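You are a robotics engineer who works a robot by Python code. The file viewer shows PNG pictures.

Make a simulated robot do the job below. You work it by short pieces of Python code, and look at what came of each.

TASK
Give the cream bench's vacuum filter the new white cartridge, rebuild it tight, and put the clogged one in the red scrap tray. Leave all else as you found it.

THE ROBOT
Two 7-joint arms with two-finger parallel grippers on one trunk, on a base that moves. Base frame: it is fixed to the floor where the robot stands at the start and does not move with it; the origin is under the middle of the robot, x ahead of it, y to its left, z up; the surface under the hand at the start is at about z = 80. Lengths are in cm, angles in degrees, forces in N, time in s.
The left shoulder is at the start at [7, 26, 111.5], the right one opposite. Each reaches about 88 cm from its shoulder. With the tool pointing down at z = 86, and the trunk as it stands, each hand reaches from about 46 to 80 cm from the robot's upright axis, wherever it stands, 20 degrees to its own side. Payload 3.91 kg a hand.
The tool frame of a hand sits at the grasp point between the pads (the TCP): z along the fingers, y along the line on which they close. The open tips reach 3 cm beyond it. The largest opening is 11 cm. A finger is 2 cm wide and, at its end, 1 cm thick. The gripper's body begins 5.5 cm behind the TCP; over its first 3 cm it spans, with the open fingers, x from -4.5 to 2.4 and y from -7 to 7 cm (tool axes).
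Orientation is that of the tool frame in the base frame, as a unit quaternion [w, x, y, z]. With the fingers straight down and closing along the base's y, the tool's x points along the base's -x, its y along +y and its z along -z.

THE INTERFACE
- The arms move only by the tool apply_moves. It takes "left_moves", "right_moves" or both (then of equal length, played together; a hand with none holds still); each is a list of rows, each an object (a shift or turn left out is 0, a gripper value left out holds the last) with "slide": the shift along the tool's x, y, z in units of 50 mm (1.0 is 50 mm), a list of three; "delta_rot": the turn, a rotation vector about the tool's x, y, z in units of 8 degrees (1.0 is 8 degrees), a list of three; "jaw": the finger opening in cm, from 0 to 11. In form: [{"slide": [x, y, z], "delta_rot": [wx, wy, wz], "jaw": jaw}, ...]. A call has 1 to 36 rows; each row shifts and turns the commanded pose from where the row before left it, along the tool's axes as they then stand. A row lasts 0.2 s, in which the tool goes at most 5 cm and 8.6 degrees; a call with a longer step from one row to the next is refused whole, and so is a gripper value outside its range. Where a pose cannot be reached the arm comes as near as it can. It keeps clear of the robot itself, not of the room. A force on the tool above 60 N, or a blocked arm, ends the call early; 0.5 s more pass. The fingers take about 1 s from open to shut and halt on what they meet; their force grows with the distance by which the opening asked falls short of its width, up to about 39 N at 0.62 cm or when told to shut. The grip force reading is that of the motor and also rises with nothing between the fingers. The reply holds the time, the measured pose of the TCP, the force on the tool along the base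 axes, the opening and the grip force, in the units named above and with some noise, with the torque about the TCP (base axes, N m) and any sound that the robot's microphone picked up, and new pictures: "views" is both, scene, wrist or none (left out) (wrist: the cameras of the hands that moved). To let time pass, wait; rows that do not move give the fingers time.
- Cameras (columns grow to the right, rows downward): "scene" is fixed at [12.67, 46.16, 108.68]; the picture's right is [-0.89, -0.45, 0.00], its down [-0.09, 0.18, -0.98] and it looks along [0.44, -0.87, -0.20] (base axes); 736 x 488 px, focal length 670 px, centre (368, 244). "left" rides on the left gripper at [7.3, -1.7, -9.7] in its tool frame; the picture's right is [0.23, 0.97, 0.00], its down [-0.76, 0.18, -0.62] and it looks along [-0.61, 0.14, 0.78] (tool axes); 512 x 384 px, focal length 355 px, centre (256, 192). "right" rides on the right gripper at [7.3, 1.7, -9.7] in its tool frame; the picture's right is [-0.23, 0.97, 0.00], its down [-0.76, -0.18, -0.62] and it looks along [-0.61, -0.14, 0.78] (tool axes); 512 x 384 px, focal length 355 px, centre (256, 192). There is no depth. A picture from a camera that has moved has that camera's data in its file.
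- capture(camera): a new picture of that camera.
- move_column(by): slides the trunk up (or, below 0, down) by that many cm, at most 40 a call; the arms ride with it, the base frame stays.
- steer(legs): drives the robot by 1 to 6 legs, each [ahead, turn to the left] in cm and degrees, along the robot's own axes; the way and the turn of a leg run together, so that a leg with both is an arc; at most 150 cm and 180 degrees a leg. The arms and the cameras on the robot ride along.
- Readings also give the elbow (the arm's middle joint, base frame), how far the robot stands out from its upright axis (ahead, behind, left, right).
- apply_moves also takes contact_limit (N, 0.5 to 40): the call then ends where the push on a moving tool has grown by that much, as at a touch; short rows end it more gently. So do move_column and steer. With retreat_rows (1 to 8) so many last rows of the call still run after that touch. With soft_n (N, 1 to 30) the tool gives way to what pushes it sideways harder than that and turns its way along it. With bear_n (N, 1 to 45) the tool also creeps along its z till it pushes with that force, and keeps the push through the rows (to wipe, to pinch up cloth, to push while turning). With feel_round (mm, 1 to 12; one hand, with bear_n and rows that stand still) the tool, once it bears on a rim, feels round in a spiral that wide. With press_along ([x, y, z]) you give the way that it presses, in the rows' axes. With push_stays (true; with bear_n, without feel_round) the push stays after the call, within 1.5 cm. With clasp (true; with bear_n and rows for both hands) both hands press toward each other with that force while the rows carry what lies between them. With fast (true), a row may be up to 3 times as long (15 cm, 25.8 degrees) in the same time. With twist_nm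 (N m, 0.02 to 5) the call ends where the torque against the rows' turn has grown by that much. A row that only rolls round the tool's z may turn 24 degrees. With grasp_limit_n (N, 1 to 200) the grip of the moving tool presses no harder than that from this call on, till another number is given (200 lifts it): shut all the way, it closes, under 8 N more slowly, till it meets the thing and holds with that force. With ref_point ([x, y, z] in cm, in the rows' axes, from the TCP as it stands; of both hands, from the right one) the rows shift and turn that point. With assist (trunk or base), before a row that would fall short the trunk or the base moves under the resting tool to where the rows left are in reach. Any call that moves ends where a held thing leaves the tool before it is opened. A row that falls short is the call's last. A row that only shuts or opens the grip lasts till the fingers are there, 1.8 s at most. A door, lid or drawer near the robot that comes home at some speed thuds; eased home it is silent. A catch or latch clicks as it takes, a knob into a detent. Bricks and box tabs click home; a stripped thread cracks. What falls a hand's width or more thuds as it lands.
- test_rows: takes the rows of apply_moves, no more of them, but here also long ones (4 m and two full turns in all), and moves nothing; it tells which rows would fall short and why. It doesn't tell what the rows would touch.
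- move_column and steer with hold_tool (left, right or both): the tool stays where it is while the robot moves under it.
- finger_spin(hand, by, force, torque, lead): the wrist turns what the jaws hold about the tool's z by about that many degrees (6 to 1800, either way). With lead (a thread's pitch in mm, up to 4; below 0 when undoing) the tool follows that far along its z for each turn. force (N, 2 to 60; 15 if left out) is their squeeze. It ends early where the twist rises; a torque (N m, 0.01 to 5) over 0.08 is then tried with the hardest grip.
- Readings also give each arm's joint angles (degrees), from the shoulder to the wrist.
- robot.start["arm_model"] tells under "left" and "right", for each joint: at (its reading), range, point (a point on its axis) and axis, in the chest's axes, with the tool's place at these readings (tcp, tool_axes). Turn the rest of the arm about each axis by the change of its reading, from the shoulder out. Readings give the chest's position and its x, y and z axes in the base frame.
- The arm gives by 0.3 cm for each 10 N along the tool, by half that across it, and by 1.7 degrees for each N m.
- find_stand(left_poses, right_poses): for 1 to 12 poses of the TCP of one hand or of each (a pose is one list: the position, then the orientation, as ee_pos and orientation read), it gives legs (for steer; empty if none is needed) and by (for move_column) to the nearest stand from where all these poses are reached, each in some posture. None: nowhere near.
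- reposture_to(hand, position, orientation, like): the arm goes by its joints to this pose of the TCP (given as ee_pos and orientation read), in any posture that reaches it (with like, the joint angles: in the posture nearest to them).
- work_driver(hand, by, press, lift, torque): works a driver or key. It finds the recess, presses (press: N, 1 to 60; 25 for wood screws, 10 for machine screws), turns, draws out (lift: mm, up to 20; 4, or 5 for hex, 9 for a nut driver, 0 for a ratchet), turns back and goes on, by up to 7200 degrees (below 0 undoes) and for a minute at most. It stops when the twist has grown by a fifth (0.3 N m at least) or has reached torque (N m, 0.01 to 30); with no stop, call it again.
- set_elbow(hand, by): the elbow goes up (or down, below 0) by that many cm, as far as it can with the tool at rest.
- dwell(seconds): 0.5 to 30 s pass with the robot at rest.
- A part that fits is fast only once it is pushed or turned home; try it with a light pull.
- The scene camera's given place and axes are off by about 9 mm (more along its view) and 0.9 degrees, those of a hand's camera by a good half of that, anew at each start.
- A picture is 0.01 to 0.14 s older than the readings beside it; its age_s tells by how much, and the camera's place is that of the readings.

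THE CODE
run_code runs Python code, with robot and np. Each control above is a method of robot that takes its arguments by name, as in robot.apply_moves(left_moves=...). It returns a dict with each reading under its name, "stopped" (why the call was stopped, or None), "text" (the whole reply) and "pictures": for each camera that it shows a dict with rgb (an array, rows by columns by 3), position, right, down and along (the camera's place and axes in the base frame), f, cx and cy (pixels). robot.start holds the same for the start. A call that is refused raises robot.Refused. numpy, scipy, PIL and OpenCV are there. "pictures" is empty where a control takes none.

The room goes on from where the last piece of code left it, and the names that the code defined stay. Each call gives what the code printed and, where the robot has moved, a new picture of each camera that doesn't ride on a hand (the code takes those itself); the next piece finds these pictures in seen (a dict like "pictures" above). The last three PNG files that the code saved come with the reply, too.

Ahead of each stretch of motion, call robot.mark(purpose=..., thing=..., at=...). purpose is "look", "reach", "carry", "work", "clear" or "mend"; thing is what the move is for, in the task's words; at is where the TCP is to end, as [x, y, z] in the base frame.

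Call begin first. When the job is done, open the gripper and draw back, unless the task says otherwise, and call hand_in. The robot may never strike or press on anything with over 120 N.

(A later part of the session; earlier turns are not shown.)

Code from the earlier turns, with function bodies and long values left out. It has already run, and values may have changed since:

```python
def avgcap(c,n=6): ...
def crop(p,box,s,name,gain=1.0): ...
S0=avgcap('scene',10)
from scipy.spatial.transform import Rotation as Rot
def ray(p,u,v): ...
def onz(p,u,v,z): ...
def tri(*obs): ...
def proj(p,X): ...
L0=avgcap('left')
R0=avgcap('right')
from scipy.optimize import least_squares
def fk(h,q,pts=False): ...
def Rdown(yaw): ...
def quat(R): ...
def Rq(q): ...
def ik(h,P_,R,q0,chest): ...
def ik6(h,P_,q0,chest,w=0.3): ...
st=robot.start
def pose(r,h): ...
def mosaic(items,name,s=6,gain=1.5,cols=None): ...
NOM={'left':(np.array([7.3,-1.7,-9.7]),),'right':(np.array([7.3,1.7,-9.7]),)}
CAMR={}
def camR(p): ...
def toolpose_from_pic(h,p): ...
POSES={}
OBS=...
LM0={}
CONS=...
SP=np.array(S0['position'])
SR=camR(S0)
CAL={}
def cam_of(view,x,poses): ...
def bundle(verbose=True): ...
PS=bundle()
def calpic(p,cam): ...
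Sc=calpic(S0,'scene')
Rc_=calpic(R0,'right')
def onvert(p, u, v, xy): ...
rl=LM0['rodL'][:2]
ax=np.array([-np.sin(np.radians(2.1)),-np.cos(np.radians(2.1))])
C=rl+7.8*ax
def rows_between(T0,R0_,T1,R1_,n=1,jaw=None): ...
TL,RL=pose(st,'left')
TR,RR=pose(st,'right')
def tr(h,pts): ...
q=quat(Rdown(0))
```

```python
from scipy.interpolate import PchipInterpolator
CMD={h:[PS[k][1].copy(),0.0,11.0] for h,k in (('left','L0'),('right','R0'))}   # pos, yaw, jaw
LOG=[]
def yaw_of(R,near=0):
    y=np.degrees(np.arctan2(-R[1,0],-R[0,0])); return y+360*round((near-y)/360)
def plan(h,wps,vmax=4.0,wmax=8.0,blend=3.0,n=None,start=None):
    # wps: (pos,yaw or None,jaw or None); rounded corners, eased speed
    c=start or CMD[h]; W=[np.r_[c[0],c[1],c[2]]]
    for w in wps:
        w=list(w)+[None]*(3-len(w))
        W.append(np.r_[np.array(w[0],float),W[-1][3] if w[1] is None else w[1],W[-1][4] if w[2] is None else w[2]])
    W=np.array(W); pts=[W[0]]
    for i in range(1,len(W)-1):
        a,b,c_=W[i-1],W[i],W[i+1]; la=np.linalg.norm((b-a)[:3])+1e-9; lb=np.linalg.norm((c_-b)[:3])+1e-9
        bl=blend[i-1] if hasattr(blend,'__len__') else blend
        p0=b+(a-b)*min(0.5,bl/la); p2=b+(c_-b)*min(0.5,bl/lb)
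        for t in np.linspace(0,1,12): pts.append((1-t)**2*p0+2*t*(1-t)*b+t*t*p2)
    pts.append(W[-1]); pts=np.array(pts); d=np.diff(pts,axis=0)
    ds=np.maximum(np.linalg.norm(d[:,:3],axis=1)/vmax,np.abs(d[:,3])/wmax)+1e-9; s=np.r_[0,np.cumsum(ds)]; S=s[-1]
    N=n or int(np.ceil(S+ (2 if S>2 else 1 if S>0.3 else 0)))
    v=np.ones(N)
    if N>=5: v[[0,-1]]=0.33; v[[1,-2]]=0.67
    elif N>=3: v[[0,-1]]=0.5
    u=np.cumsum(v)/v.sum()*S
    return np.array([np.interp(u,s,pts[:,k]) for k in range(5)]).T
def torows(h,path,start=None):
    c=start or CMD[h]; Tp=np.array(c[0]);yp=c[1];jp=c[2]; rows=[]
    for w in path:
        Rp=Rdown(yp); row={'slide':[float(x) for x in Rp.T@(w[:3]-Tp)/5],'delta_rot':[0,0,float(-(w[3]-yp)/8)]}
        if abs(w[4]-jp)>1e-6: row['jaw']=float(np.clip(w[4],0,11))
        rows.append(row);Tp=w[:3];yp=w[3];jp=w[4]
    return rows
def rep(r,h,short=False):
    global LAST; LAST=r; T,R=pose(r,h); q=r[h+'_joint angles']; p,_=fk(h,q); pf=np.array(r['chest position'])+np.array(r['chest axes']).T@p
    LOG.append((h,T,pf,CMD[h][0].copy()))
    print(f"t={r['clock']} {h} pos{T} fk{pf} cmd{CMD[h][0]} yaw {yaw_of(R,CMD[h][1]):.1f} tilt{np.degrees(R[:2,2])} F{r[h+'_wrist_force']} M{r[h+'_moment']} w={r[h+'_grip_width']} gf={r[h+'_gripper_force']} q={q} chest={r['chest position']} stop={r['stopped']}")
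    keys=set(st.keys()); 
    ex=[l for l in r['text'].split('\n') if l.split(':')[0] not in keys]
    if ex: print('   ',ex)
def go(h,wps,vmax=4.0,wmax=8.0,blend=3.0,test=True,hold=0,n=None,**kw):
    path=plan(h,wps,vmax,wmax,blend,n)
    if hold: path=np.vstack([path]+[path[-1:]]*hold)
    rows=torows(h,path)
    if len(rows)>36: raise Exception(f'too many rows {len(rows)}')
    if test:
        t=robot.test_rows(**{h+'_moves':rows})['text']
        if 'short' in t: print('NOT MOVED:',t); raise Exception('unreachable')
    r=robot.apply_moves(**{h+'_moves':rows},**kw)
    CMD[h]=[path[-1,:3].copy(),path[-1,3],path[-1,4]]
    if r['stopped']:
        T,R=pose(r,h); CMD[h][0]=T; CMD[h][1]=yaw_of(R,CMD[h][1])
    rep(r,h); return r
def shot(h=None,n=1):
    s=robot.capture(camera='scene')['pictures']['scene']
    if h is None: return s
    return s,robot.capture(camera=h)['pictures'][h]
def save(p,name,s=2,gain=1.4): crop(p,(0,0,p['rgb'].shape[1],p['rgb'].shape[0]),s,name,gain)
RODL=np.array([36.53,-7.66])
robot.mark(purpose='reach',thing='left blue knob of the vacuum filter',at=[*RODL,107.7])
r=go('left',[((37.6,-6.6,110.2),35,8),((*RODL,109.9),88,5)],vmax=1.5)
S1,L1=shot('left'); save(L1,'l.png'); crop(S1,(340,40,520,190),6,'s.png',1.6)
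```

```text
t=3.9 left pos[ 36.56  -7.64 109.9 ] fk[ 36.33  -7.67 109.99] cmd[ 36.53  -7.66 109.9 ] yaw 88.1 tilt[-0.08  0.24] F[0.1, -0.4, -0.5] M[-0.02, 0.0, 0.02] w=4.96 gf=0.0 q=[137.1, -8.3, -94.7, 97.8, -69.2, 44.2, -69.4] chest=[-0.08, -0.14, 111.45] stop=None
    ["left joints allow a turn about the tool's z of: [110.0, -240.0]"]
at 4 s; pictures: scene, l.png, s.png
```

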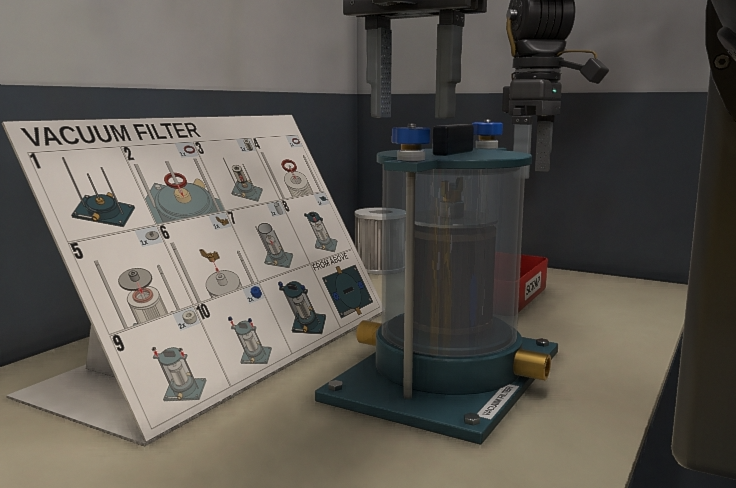

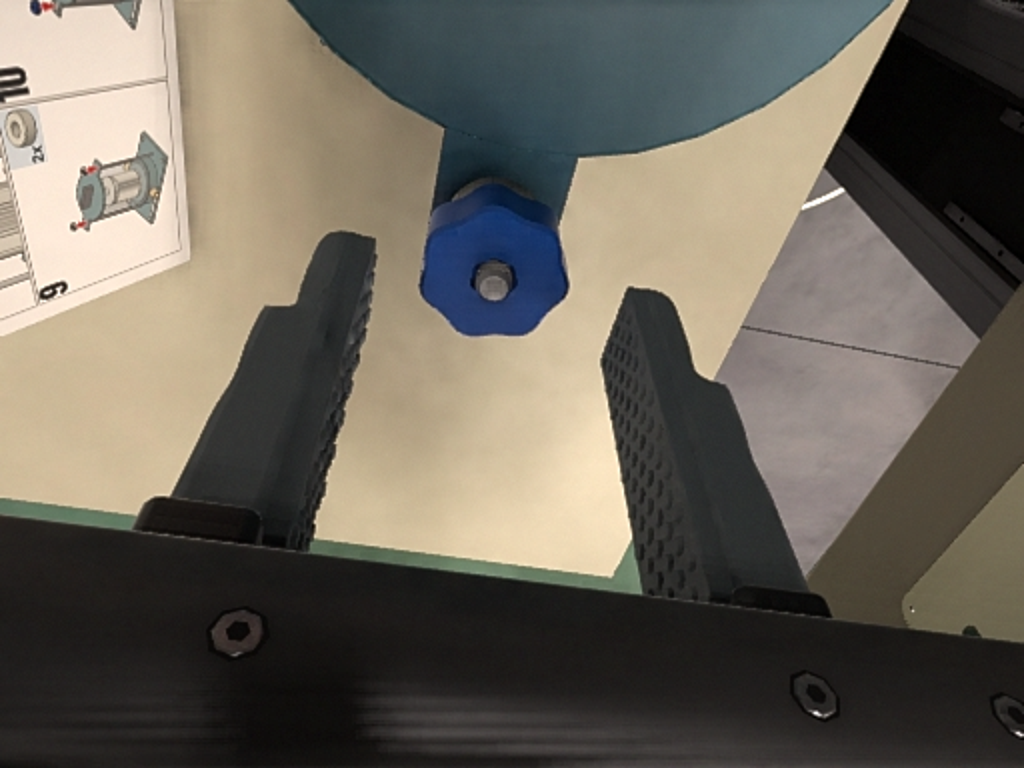

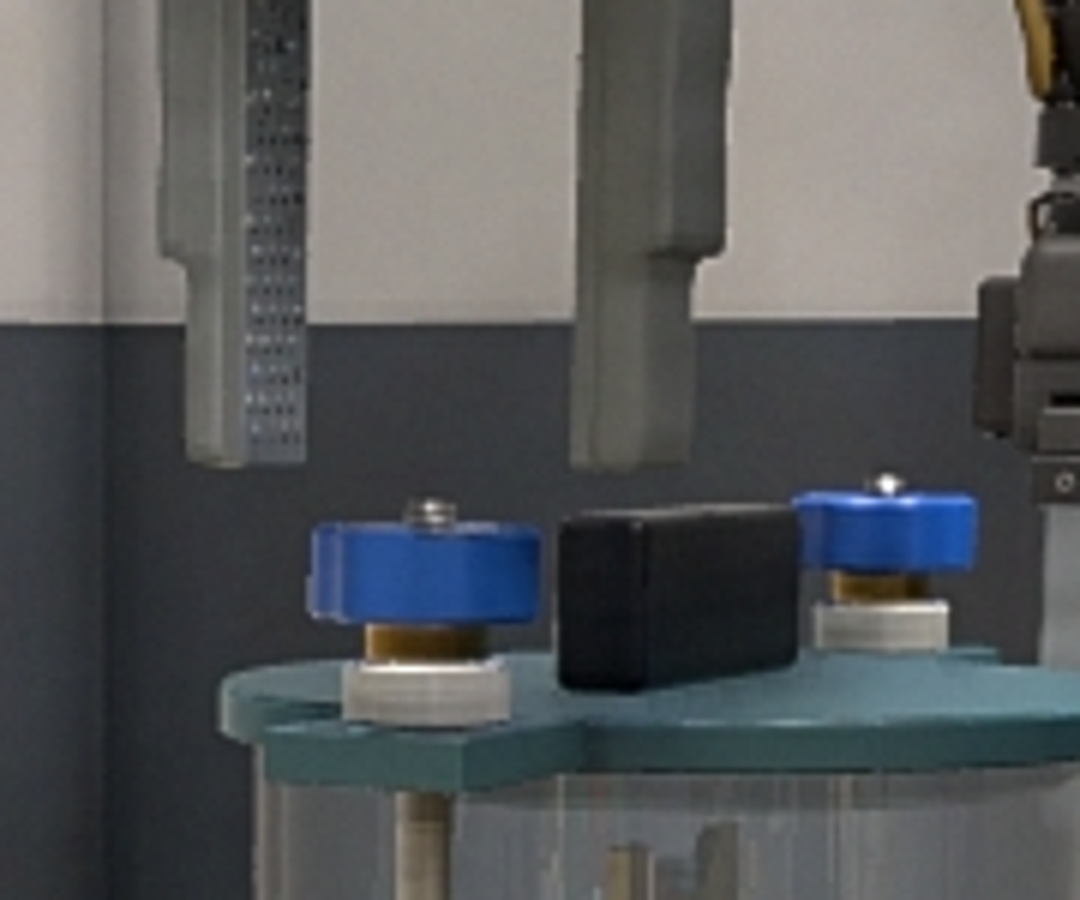

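```python
mosaic([(L1,(182,135),28),(L1,(246,140),28),(L1,(312,162),28),(L1,(85,115),28),(S1,(382,105),20),(S1,(445,105),20)],'m.png',s=9,gain=1.8,cols=3)
print(toolpose_from_pic('left',L1)[0])
print(proj(calpic(L1,'left'),[LM0['rodL'],LM0['b1'],LM0['b2']]))
```

```text
[ 36.45  -7.6  110.01]
[[246.65 142.39]
 [ 94.36 126.06]
 [ 89.53 121.62]]
at 4 s; pictures: m.png
```

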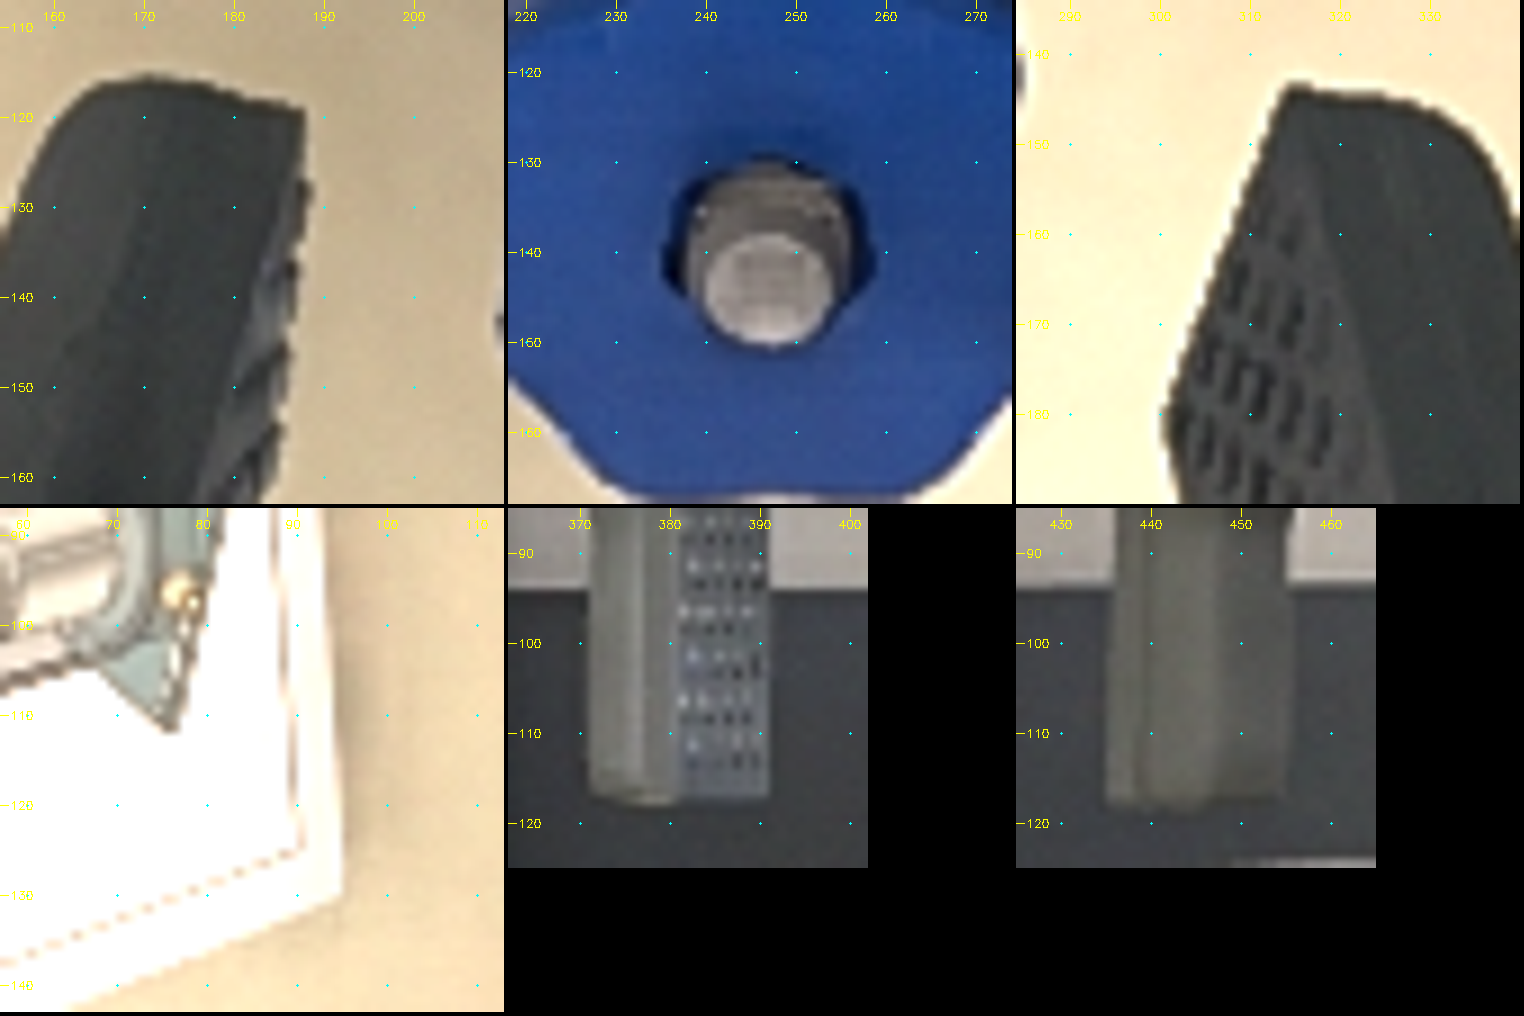

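```python
def addpose(name,h,p,extra=None):
    T,R=toolpose_from_pic(h,p); Ts=[T,pose(LAST,h)[0],CMD[h][0]]
    POSES[name]=(h,np.mean(Ts,0),Rot.from_matrix([R,pose(LAST,h)[1],Rdown(CMD[h][1])]).mean().as_matrix())
addpose('L1','left',L1)
OBS+=[('L1',('f','L1',1,-1,2.49),187.8,119.3,1),('L1',('f','L1',1,1,2.49),314,143.3,1),('L1',('f','L1',-1,1,2.49),300,181,1.5),
('L1','rodL',247,144.2,.6),('L1','b1',95,130,.7),('L1','b2',90.5,124.7,.7),
('S',('f','L1',-1,-1,2.49),381,118,.7),('S',('f','L1',1,-1,2.49),391,117,.5),('S',('f','L1',-1,1,2.49),435,118,.5)]
PS=bundle()
_,T,R=PS['L1']; print(T,'rod in tool',R.T@(LM0['rodL']-T), 'rod - tcp',LM0['rodL']-T)
```

```text
cost 12.247380540848479
S [ 0.03 -0.38 -0.42  0.39  0.36  0.79] [0.26 0.31 0.2  0.1  0.14 0.14]
left [ 0.43  0.2   0.06 -0.52  0.16  0.5 ] [0.06 0.06 0.15 0.15 0.16 0.23]
right [ 0.17  0.39  0.17 -0.44 -0.    0.52] [0.07 0.12 0.15 0.34 0.24 0.28]
tip [-0.03  0.06 -0.06] [0.02 0.03 0.13]
b1 [52.82  9.02 80.6 ] [0.14 0.16 0.23]
b2 [53.1   8.08 81.21] [0.14 0.15 0.22]
b3 [ 51.65 -31.76  81.2 ] [0.14 0.18 0.21]
b4 [ 52.15 -30.9   82.08] [0.14 0.18 0.21]
ear1 [ 38.23  -5.68 103.33] [0.07 0.06 0.15]
ear2 [ 35.12  -5.58 103.32] [0.06 0.06 0.15]
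lab1 [ 34.82 -51.51  83.85] [0.1  0.12 0.21]
lab2 [ 34.79 -51.5   81.33] [0.11 0.14 0.22]
rodL [ 36.54  -7.67 106.49] [0.05 0.06 0.15]
rodLb [36.54 -7.67 81.26] [0.06 0.06 0.22]
[ 36.51  -7.63 109.93] rod in tool [ 0.05 -0.04  3.44] rod - tcp [ 0.03 -0.04 -3.44]
at 4 s; pictures: none, as the robot has not moved
```

```python
RODL=np.array([36.55,-7.68])
r=go('left',[((*RODL,107.6),88,4.3)],vmax=1.2)
robot.mark(purpose='work',thing='left blue knob: unscrew',at=[*RODL,107.9])
r=robot.finger_spin(hand='left',by=-720,lead=-1.25,force=20,torque=1.5)
rep(r,'left')
S2,L2=shot('left'); save(L2,'l.png'); crop(S2,(340,40,520,190),6,'s.png',1.6)
```

```text
t=4.9 left pos[ 36.45  -7.6  107.59] fk[ 36.35  -7.63 107.6 ] cmd[ 36.55  -7.68 107.6 ] yaw 87.9 tilt[0.   0.16] F[0.6, -0.3, -0.1] M[0.02, -0.02, 0.0] w=4.24 gf=0.0 q=[134.3, -8.4, -95.0, 100.3, -68.1, 40.6, -67.2] chest=[-0.08, -0.13, 111.45] stop=None
    ["left joints allow a turn about the tool's z of: [110.0, -240.0]"]
t=55.1 left pos[ 36.55  -7.76 107.94] fk[ 36.41  -7.7  107.9 ] cmd[ 36.55  -7.68 107.6 ] yaw 267.9 tilt[-0.34 -0.8 ] F[-0.1, 0.4, -0.3] M[-0.02, -0.01, 0.0] w=5.13 gf=0.0 q=[126.8, -8.4, -85.5, 98.2, -81.3, 35.7, 109.1] chest=[-0.1, -0.13, 111.55] stop=None
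    ['left_mean force: [-0.02, 0.09, -0.06]', 'right_mean force: [0.28, -0.09, -0.17]', 'fingers rolled: -720.0', 'strokes: 5']
at 55 s; pictures: scene, l.png, s.png
```

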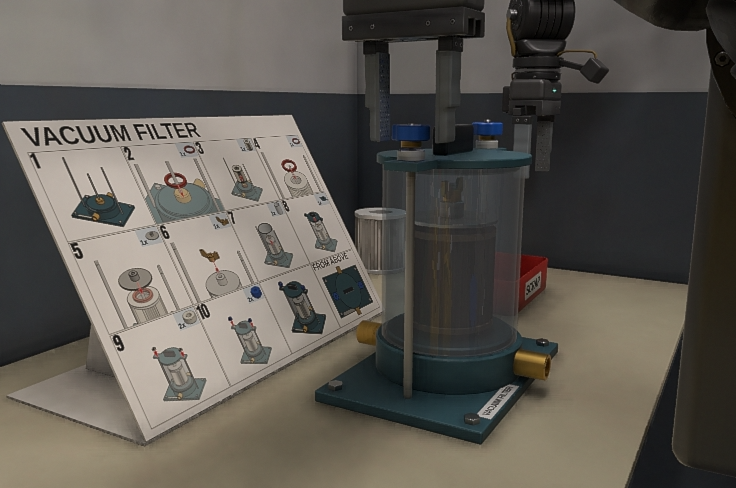

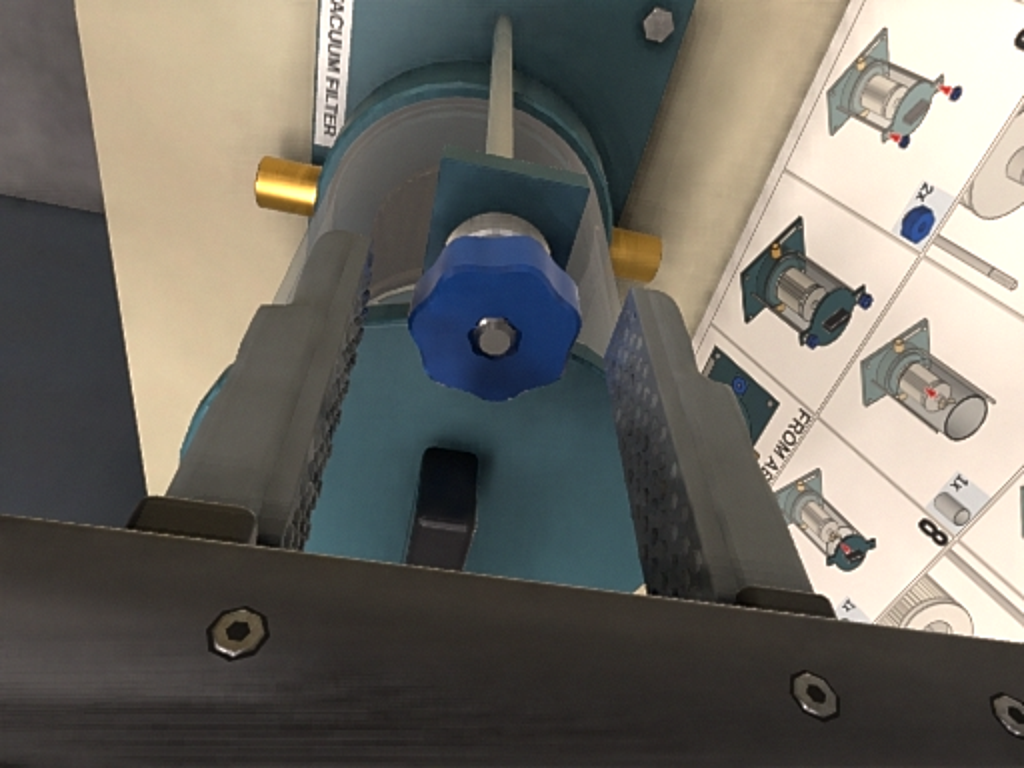

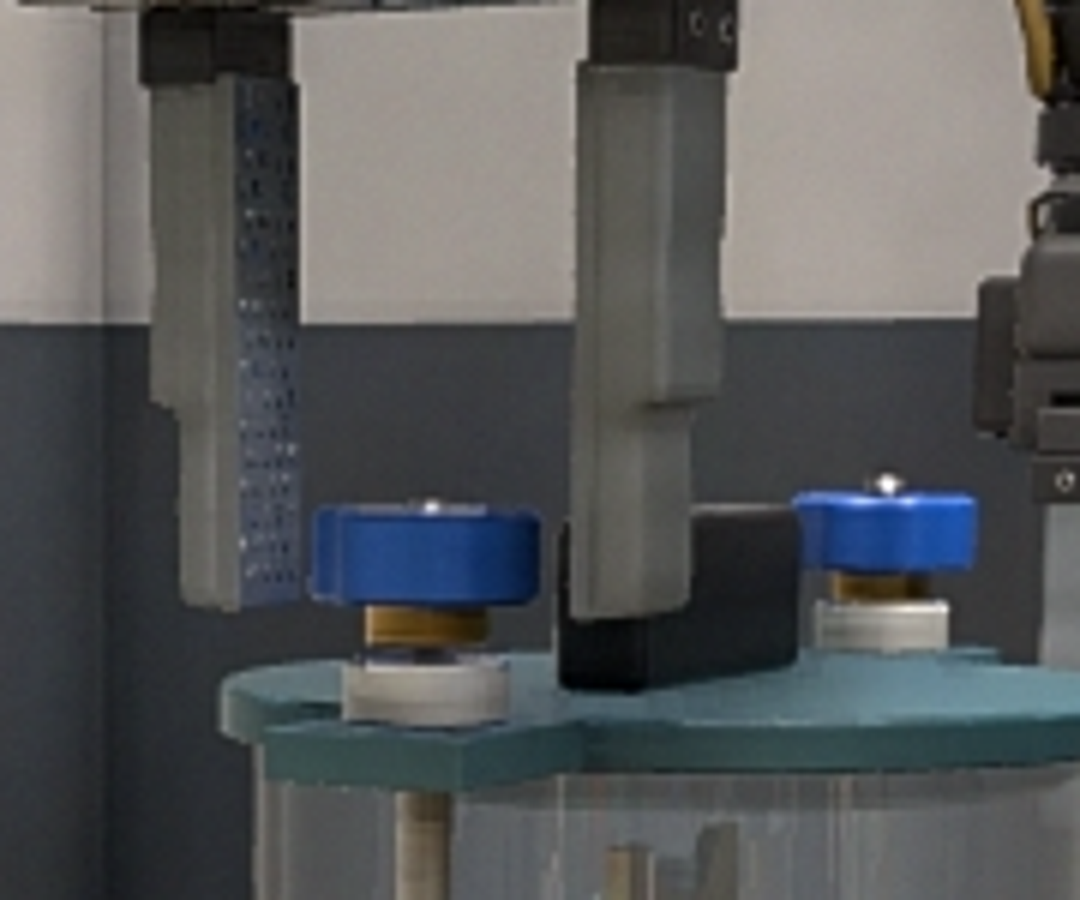

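```python
import datetime
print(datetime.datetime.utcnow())
robot.mark(purpose='work',thing='left blue knob: unscrew',at=[*RODL,108.6])
r=robot.finger_spin(hand='left',by=-1800,lead=-1.25,force=15)
rep(r,'left')
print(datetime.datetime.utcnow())
S3,L3=shot('left'); crop(S3,(340,40,520,190),6,'s.png',1.6)
```

```text
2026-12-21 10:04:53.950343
t=110.7 left pos[ 36.41  -7.54 108.69] fk[ 36.37  -7.6  108.79] cmd[ 36.55  -7.68 107.6 ] yaw -52.1 tilt[ 0.68 -0.97] F[0.2, -0.4, -0.1] M[-0.05, 0.0, 0.01] w=3.3 gf=14.8 q=[130.1, -7.9, -87.6, 98.8, -78.0, 37.5, 149.8] chest=[-0.09, -0.13, 111.51] stop=it has come off its thread and is still held
    ['fingers rolled: -760.0', 'strokes: 5']
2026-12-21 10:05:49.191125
at 111 s; pictures: scene, s.png
```

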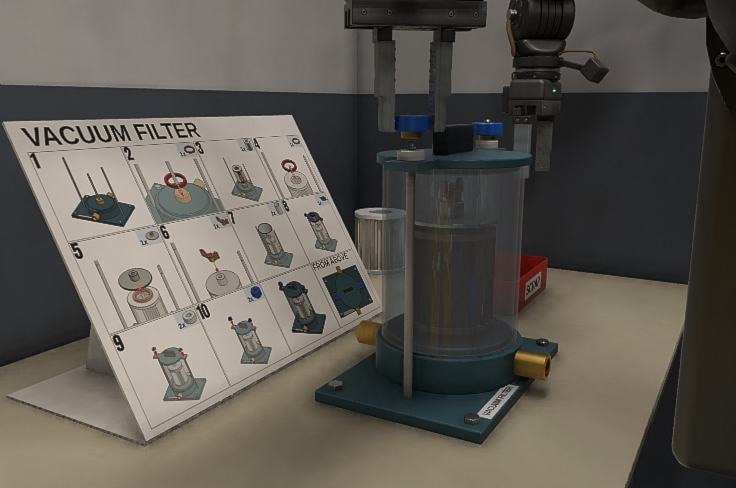

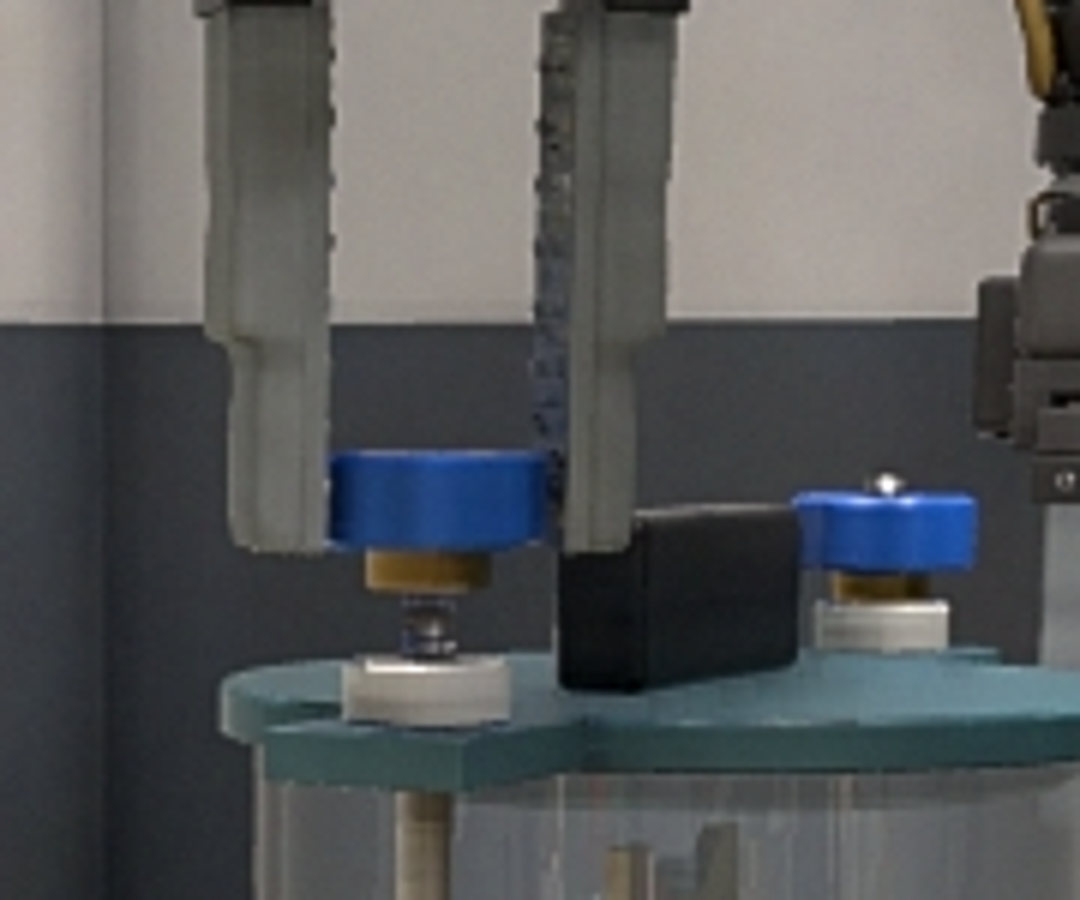

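```python
T,R=toolpose_from_pic('left',L3); print(T,yaw_of(R,300),np.degrees(R[:2,2]))
T,R=toolpose_from_pic('left',L2); print(T,yaw_of(R,300),np.degrees(R[:2,2]))
p,Rf=fk('left',LAST['left_joint angles']); print(np.degrees((np.array(LAST['chest axes']).T@Rf)[:2,2]))
print(LAST['text'])
save(L3,'l.png')
```

```text
[ 36.47  -7.65 108.91] 307.80942852785415 [ 0.63 -0.9 ]
[ 36.52  -7.71 107.95] 267.961640216007 [-0.37 -0.8 ]
[ 0.67 -0.86]
clock: 110.7
left_ee_pos: [36.41, -7.54, 108.69]
left_orientation: [0.009, 0.439, 0.898, -0.005]
left_wrist_force: [0.2, -0.4, -0.1]
left_moment: [-0.05, 0.0, 0.01]
left_grip_width: 3.3
left_gripper_force: 14.8
left_joint angles: [130.1, -7.9, -87.6, 98.8, -78.0, 37.5, 149.8]
left_elbow: [35.21, 17.59, 135.66]
right_ee_pos: [36.77, -51.22, 101.08]
right_orientation: [0.0, 0.0, 1.0, 0.0]
right_wrist_force: [-0.1, 0.0, 0.1]
right_moment: [0.02, 0.01, 0.01]
right_grip_width: 11.0
right_gripper_force: 0.0
right_joint angles: [-9.1, 124.0, 8.8, 118.6, -70.7, 28.0, 128.9]
right_elbow: [13.34, -56.86, 132.25]
trunk travel left (down, up): [-62.5, 31.5]
robot x, y, heading: [-0.0, -0.01, 0.0]
stands out: [43.1, 28.4, 32.4, 65.5]
chest position: [-0.09, -0.13, 111.51]
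chest axes: [[1.0, 0.0, -0.0002], [0.0, 1.0, 0.0003], [0.0002, -0.0003, 1.0]]
fingers rolled: -760.0
strokes: 5
stopped: it has come off its thread and is still held
at 111 s; pictures: l.png
```

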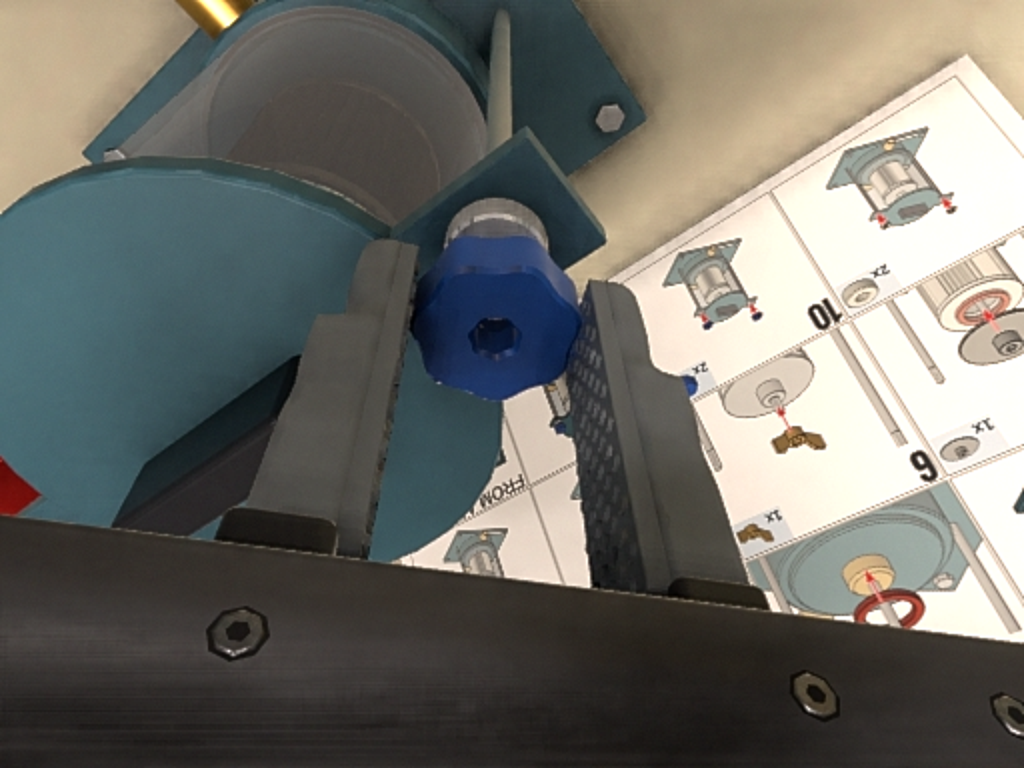

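```python
TILT={'left':np.zeros(3),'right':np.zeros(3)}
FKOFF={'left':np.array([0.14,0.03,-0.04]),'right':np.array([0.15,0.0,0.0])}
def meas(h,r=None):
    r=r or LAST; T1,R1=pose(r,h); T2,R2=toolpose_from_pic(h,robot.capture(camera=h)['pictures'][h])
    p,Rf=fk(h,r[h+'_joint angles']); A=np.array(r['chest axes']).T; T3=np.array(r['chest position'])+A@p+FKOFF[h]
    return (T1+T2+T3)/3,Rot.from_matrix([R1,R2]).mean().as_matrix()
def sync(h,near=None):
    T,R=meas(h); y=yaw_of(R,CMD[h][1] if near is None else near); CMD[h][0]=T; CMD[h][1]=y
    t=Rot.from_matrix(R@Rdown(y).T).as_rotvec(); TILT[h]=t if np.degrees(np.linalg.norm(t))>0.3 else np.zeros(3)
    print('sync',h,T,round(y,1),np.degrees(t))
def torows(h,path,start=None):
    c=start or CMD[h]; Tp=np.array(c[0]);jp=c[2]; Rp=Rot.from_rotvec(TILT[h]).as_matrix()@Rdown(c[1]); rows=[]; m=min(len(path),6)
    for i,w in enumerate(path):
        R=Rot.from_rotvec(TILT[h]*max(0,1-(i+1)/m)).as_matrix()@Rdown(w[3])
        row={'slide':[float(x) for x in Rp.T@(w[:3]-Tp)/5],'delta_rot':[float(x) for x in np.degrees(Rot.from_matrix(Rp.T@R).as_rotvec())/8]}
        if abs(w[4]-jp)>1e-6: row['jaw']=float(np.clip(w[4],0,11))
        rows.append(row);Tp=w[:3];Rp=R;jp=w[4]
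    return rows
def go(h,wps,vmax=4.0,wmax=8.0,blend=3.0,test=True,hold=0,n=None,**kw):
    path=plan(h,wps,vmax,wmax,blend,n)
    if hold: path=np.vstack([path]+[path[-1:]]*hold)
    rows=torows(h,path)
    if len(rows)>36: raise Exception(f'too many rows {len(rows)}')
    if test:
        t=robot.test_rows(**{h+'_moves':rows})['text']
        if 'short' in t: print('NOT MOVED:',t); raise Exception('unreachable')
    r=robot.apply_moves(**{h+'_moves':rows},**kw)
    CMD[h]=[path[-1,:3].copy(),path[-1,3],path[-1,4]]; TILT[h]=np.zeros(3)
    rep(r,h)
    if r['stopped']: sync(h)
    return r
def jaw(h,w,**kw):
    r=robot.apply_moves(**{h+'_moves':[{'jaw':float(w)}]},**kw); CMD[h][2]=w; rep(r,h); return r
sync('left',300); CMD['left'][2]=3.1
KL=np.array([30.0,13.0])
robot.mark(purpose='carry',thing='left blue knob to the bench',at=[*KL,83.6])
p0=CMD['left'][0]
r=go('left',[((p0[0],p0[1],112.0),None),((31.5,8,108),280),((*KL,92),268),((*KL,84.8),268)],blend=[1.2,6,4],vmax=3.5)
r=go('left',[((*KL,83.0),268)],vmax=0.3,contact_limit=2.5)
S4,L4=shot('left'); save(L4,'l.png')
```

```text
sync left [ 36.46  -7.59 108.78] 307.9 [-0.93 -0.65 -0.  ]
NOT MOVED: left hand would fall short: row 11, 12, 13 (row 11: joint 4 at its end (1 is at the shoulder); short by 3.0 cm and 2.0 degrees; the last pose is in reach with the trunk moved by 5.0 cm; with assist the robot looks for a place from which the rows are in reach)
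Traceback (most recent call last):
  File "code18", line 39, in <module>
    r=go('left',[((p0[0],p0[1],112.0),None),((31.5,8,108),280),((*KL,92),268),((*KL,84.8),268)],blend=[1.2,6,4],vmax=3.5)
  File "code18", line 27, in go
    if 'short' in t: print('NOT MOVED:',t); raise Exception('unreachable')
                                            ^^^^^^^^^^^^^^^^^^^^^^^^^^^^^^
Exception: unreachable
at 111 s; pictures: scene
```

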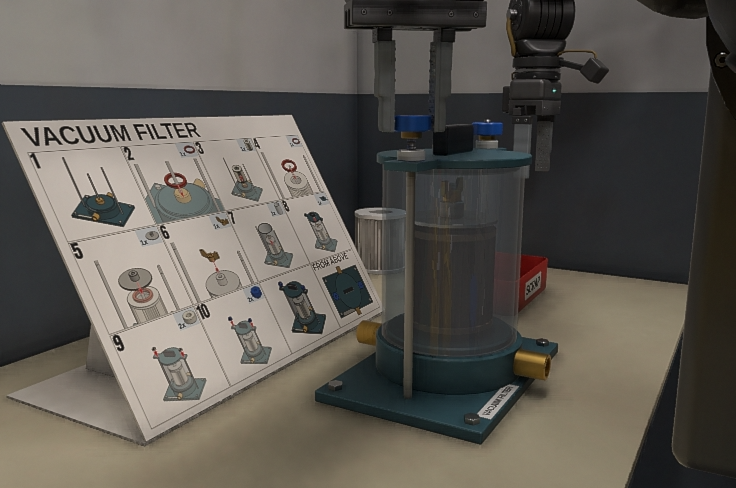

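```python
KL=np.array([39.0,16.0])
robot.mark(purpose='carry',thing='left blue knob to the bench',at=[*KL,83.6])
p0=CMD['left'][0]
r=go('left',[((p0[0],p0[1],112.0),None),((38.3,9,108),280),((*KL,92),268),((*KL,84.8),268)],blend=[1.2,6,4],vmax=3.5)
r=go('left',[((*KL,83.0),268)],vmax=0.3,contact_limit=2.5)
S4,L4=shot('left'); save(L4,'l.png')
```

```text
t=114.2 left pos[38.89 16.19 84.74] fk[38.94 16.25 84.81] cmd[39.  16.  84.8] yaw 268.1 tilt[-0.16  0.16] F[0.4, -0.5, -0.7] M[0.02, -0.02, 0.02] w=3.28 gf=37.5 q=[107.2, 21.8, -114.3, 131.8, -66.5, 0.7, 104.9] chest=[0.02, -0.01, 111.36] stop=None
    ["left joints allow a turn about the tool's z of: [270.0, -60.0]"]
t=116.2 left pos[38.97 15.88 83.53] fk[38.93 16.03 83.6 ] cmd[39. 16. 83.] yaw 268.1 tilt[-0.24  0.25] F[0.4, 0.1, 0.7] M[0.01, -0.02, 0.04] w=3.28 gf=37.6 q=[105.4, 21.3, -114.8, 131.0, -66.4, -1.0, 104.4] chest=[0.02, -0.01, 111.35] stop=stopped in row 8 (left hand): the force on the tool changed by as much as was asked; the commanded pose now lies on the row's line, as far along as the tool got
    ["left joints allow a turn about the tool's z of: [270.0, -60.0]", "stopped in row 8 (left hand): the force on the tool changed by as much as was asked; the commanded pose now lies on the row's line, as far along as the tool got"]
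sync left [39.02 15.97 83.59] 268.1 [0.21 0.23 0.  ]
at 116 s; pictures: scene, l.png
```

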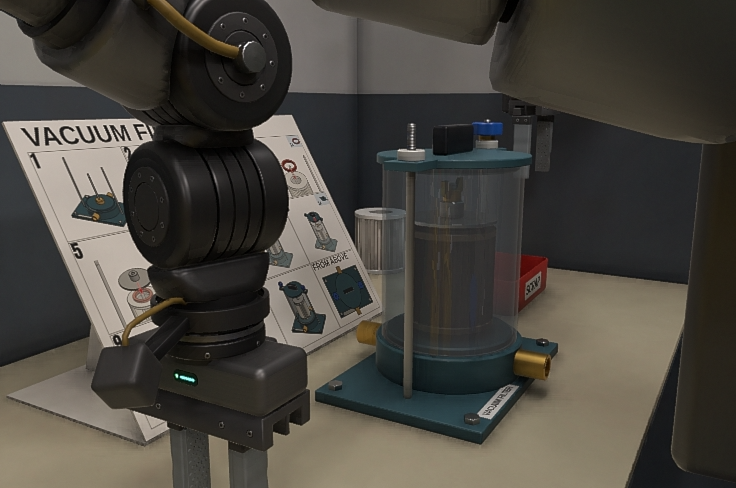

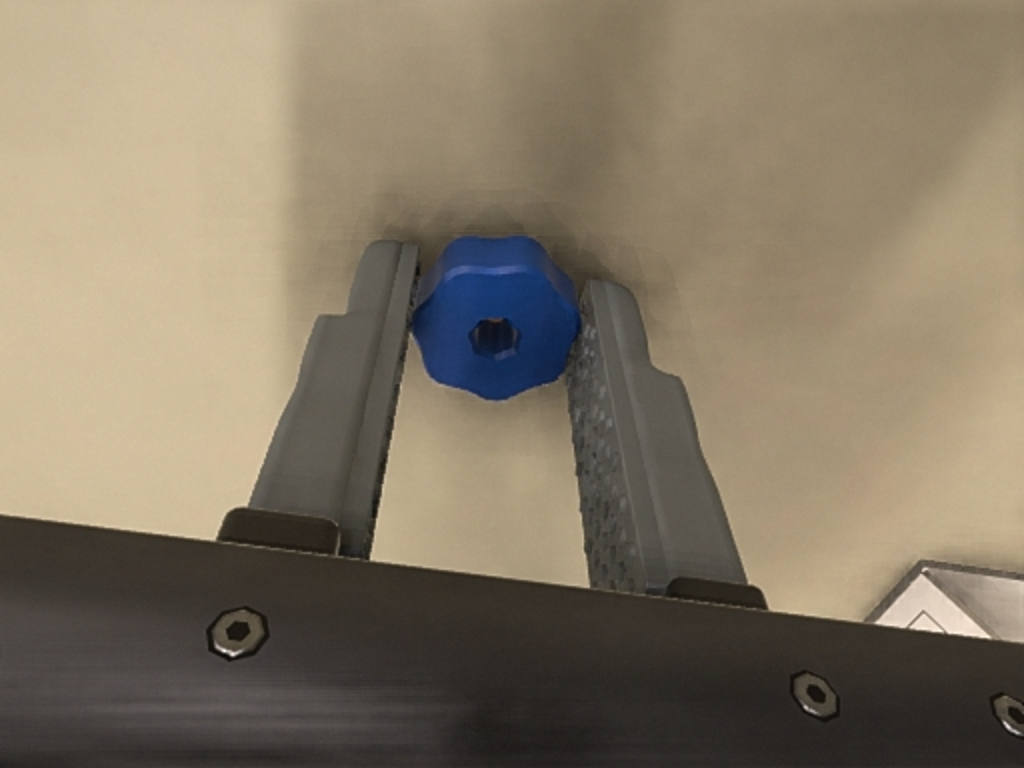

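```python
KLz=CMD['left'][0][2]; CMD['left'][0][:2]=KL
robot.mark(purpose='clear',thing='left blue knob',at=[*KL,87])
jaw('left',4.6)
robot.mark(purpose='reach',thing='left white spacer',at=[*RODL,106.5])
r=go('left',[((*KL,93),None),((38.3,6,111.5),None),((*RODL,111.5),None,4.0),((*RODL,107.3),None,3.8)],blend=[4,5,2],vmax=3.5,hold=1)
S5,L5=shot('left'); save(L5,'l.png'); crop(S5,(340,60,520,190),7,'s.png',1.6)
```

```text
t=117.0 left pos[38.95 15.93 83.52] fk[38.89 16.09 83.61] cmd[39.   16.   83.59] yaw 268.1 tilt[-0.24  0.25] F[-0.7, 0.4, -0.7] M[-0.02, -0.02, -0.01] w=4.59 gf=0.1 q=[105.4, 21.3, -114.8, 131.1, -66.5, -1.0, 104.5] chest=[0.03, -0.01, 111.36] stop=None
    ['left_mean force: [0.08, -0.11, 0.29]', 'right_mean force: [-0.23, 0.04, -0.46]', "left joints allow a turn about the tool's z of: [270.0, -60.0]"]
t=120.9 left pos[ 36.5   -7.6  107.16] fk[ 36.36  -7.53 107.27] cmd[ 36.55  -7.68 107.3 ] yaw 268.2 tilt[ 0.16 -0.  ] F[0.3, -0.2, 0.3] M[0.0, 0.01, 0.0] w=3.76 gf=0.1 q=[135.0, -8.4, -96.0, 101.0, -66.2, 40.7, 114.0] chest=[0.05, -0.01, 111.32] stop=None
    ["left joints allow a turn about the tool's z of: [300.0, -60.0]"]
at 121 s; pictures: scene, l.png, s.png
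```

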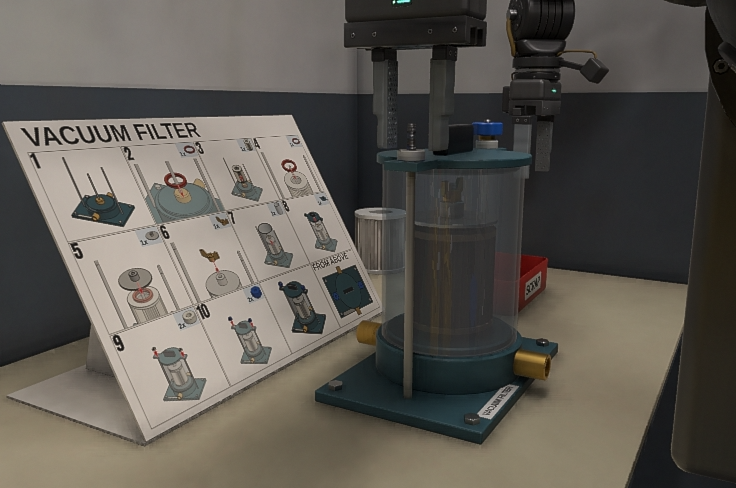

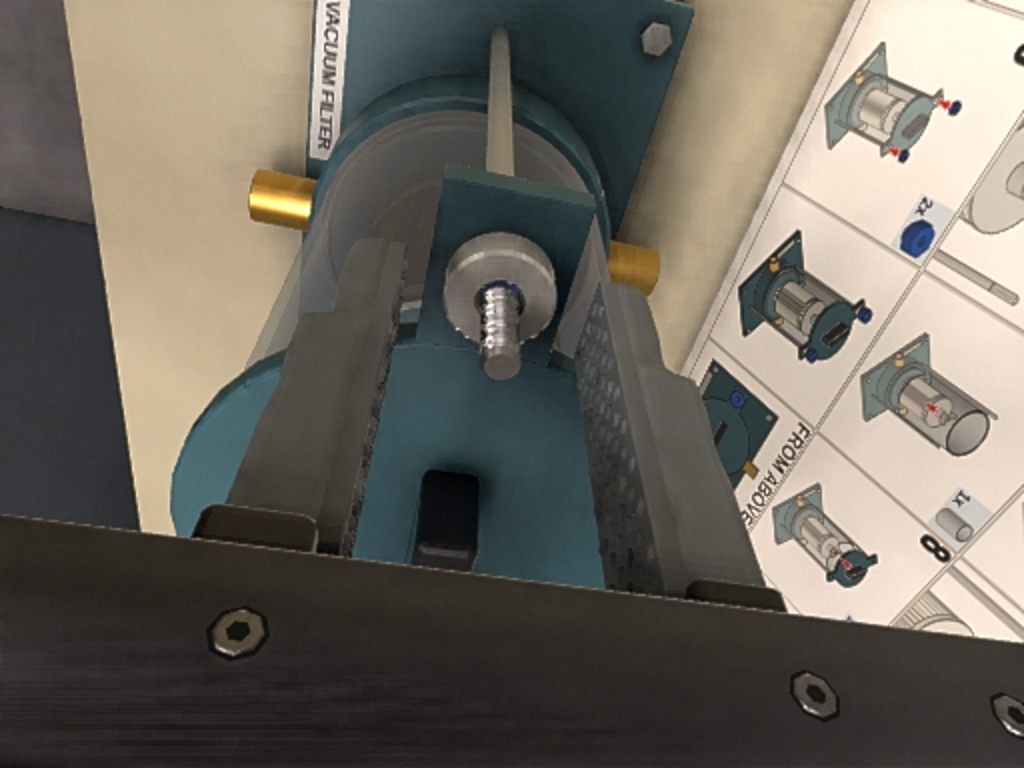

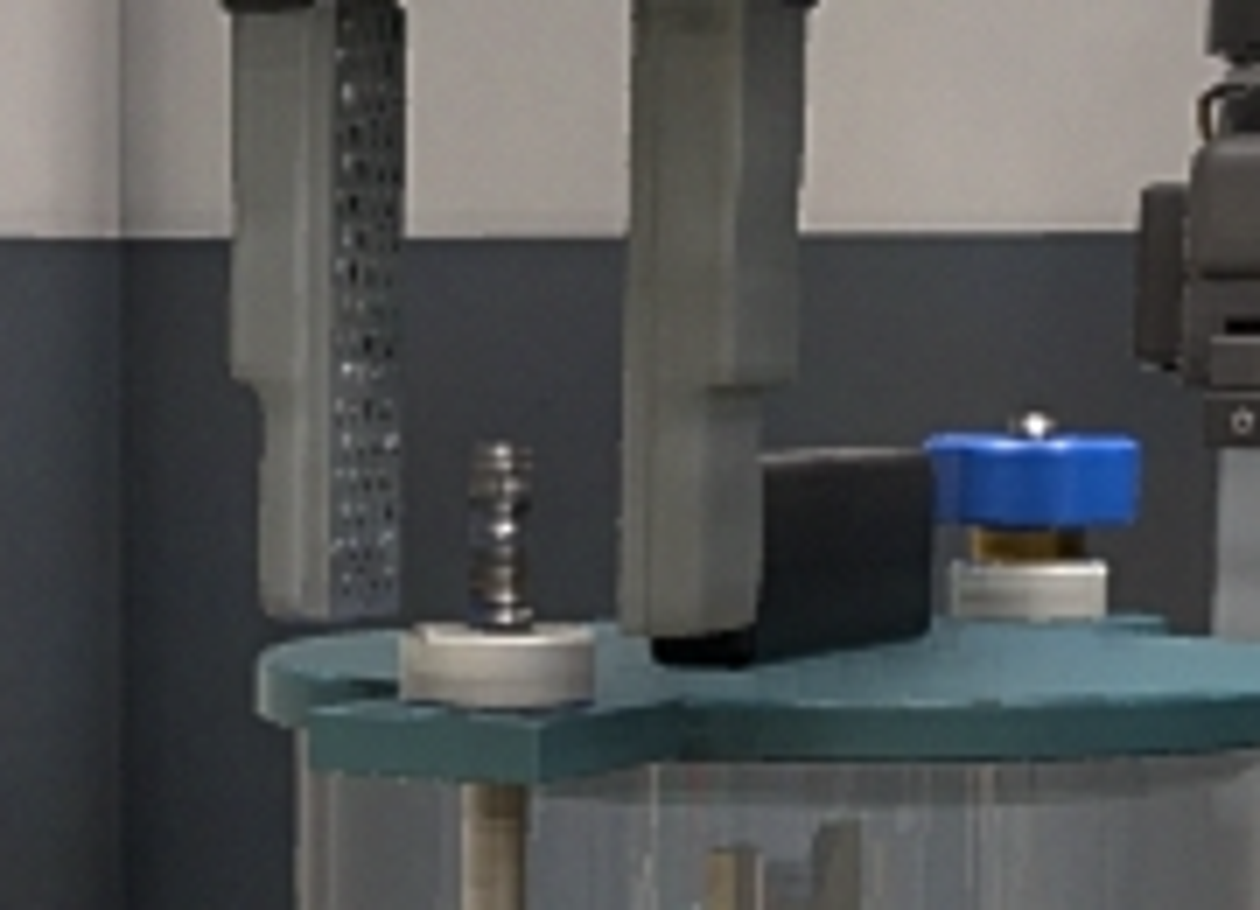

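```python
mosaic([(L5,(250,170),28),(L5,(222,90),14),(L5,(296,98),14),(S5,(395,140),20),(S5,(435,140),20)],'m.png',s=9,gain=1.6,cols=3)
def intool(h,u,v,zt):
    d=CAL[h]; o=NOM[h][0]+d[:3]; Rc=Rot.from_rotvec(np.radians(d[3:])).as_matrix()@CAMR[h]
    dd=Rc@np.array([(u-256)/355.3,(v-192)/355.3,1]); return o+dd*(zt-o[2])/dd[2]
T,R=meas('left'); print(T, intool('left',251,182,T[2]-106.49))
```

```text
[ 36.5   -7.58 107.23] [0.1  0.12 0.74]
at 121 s; pictures: m.png
```

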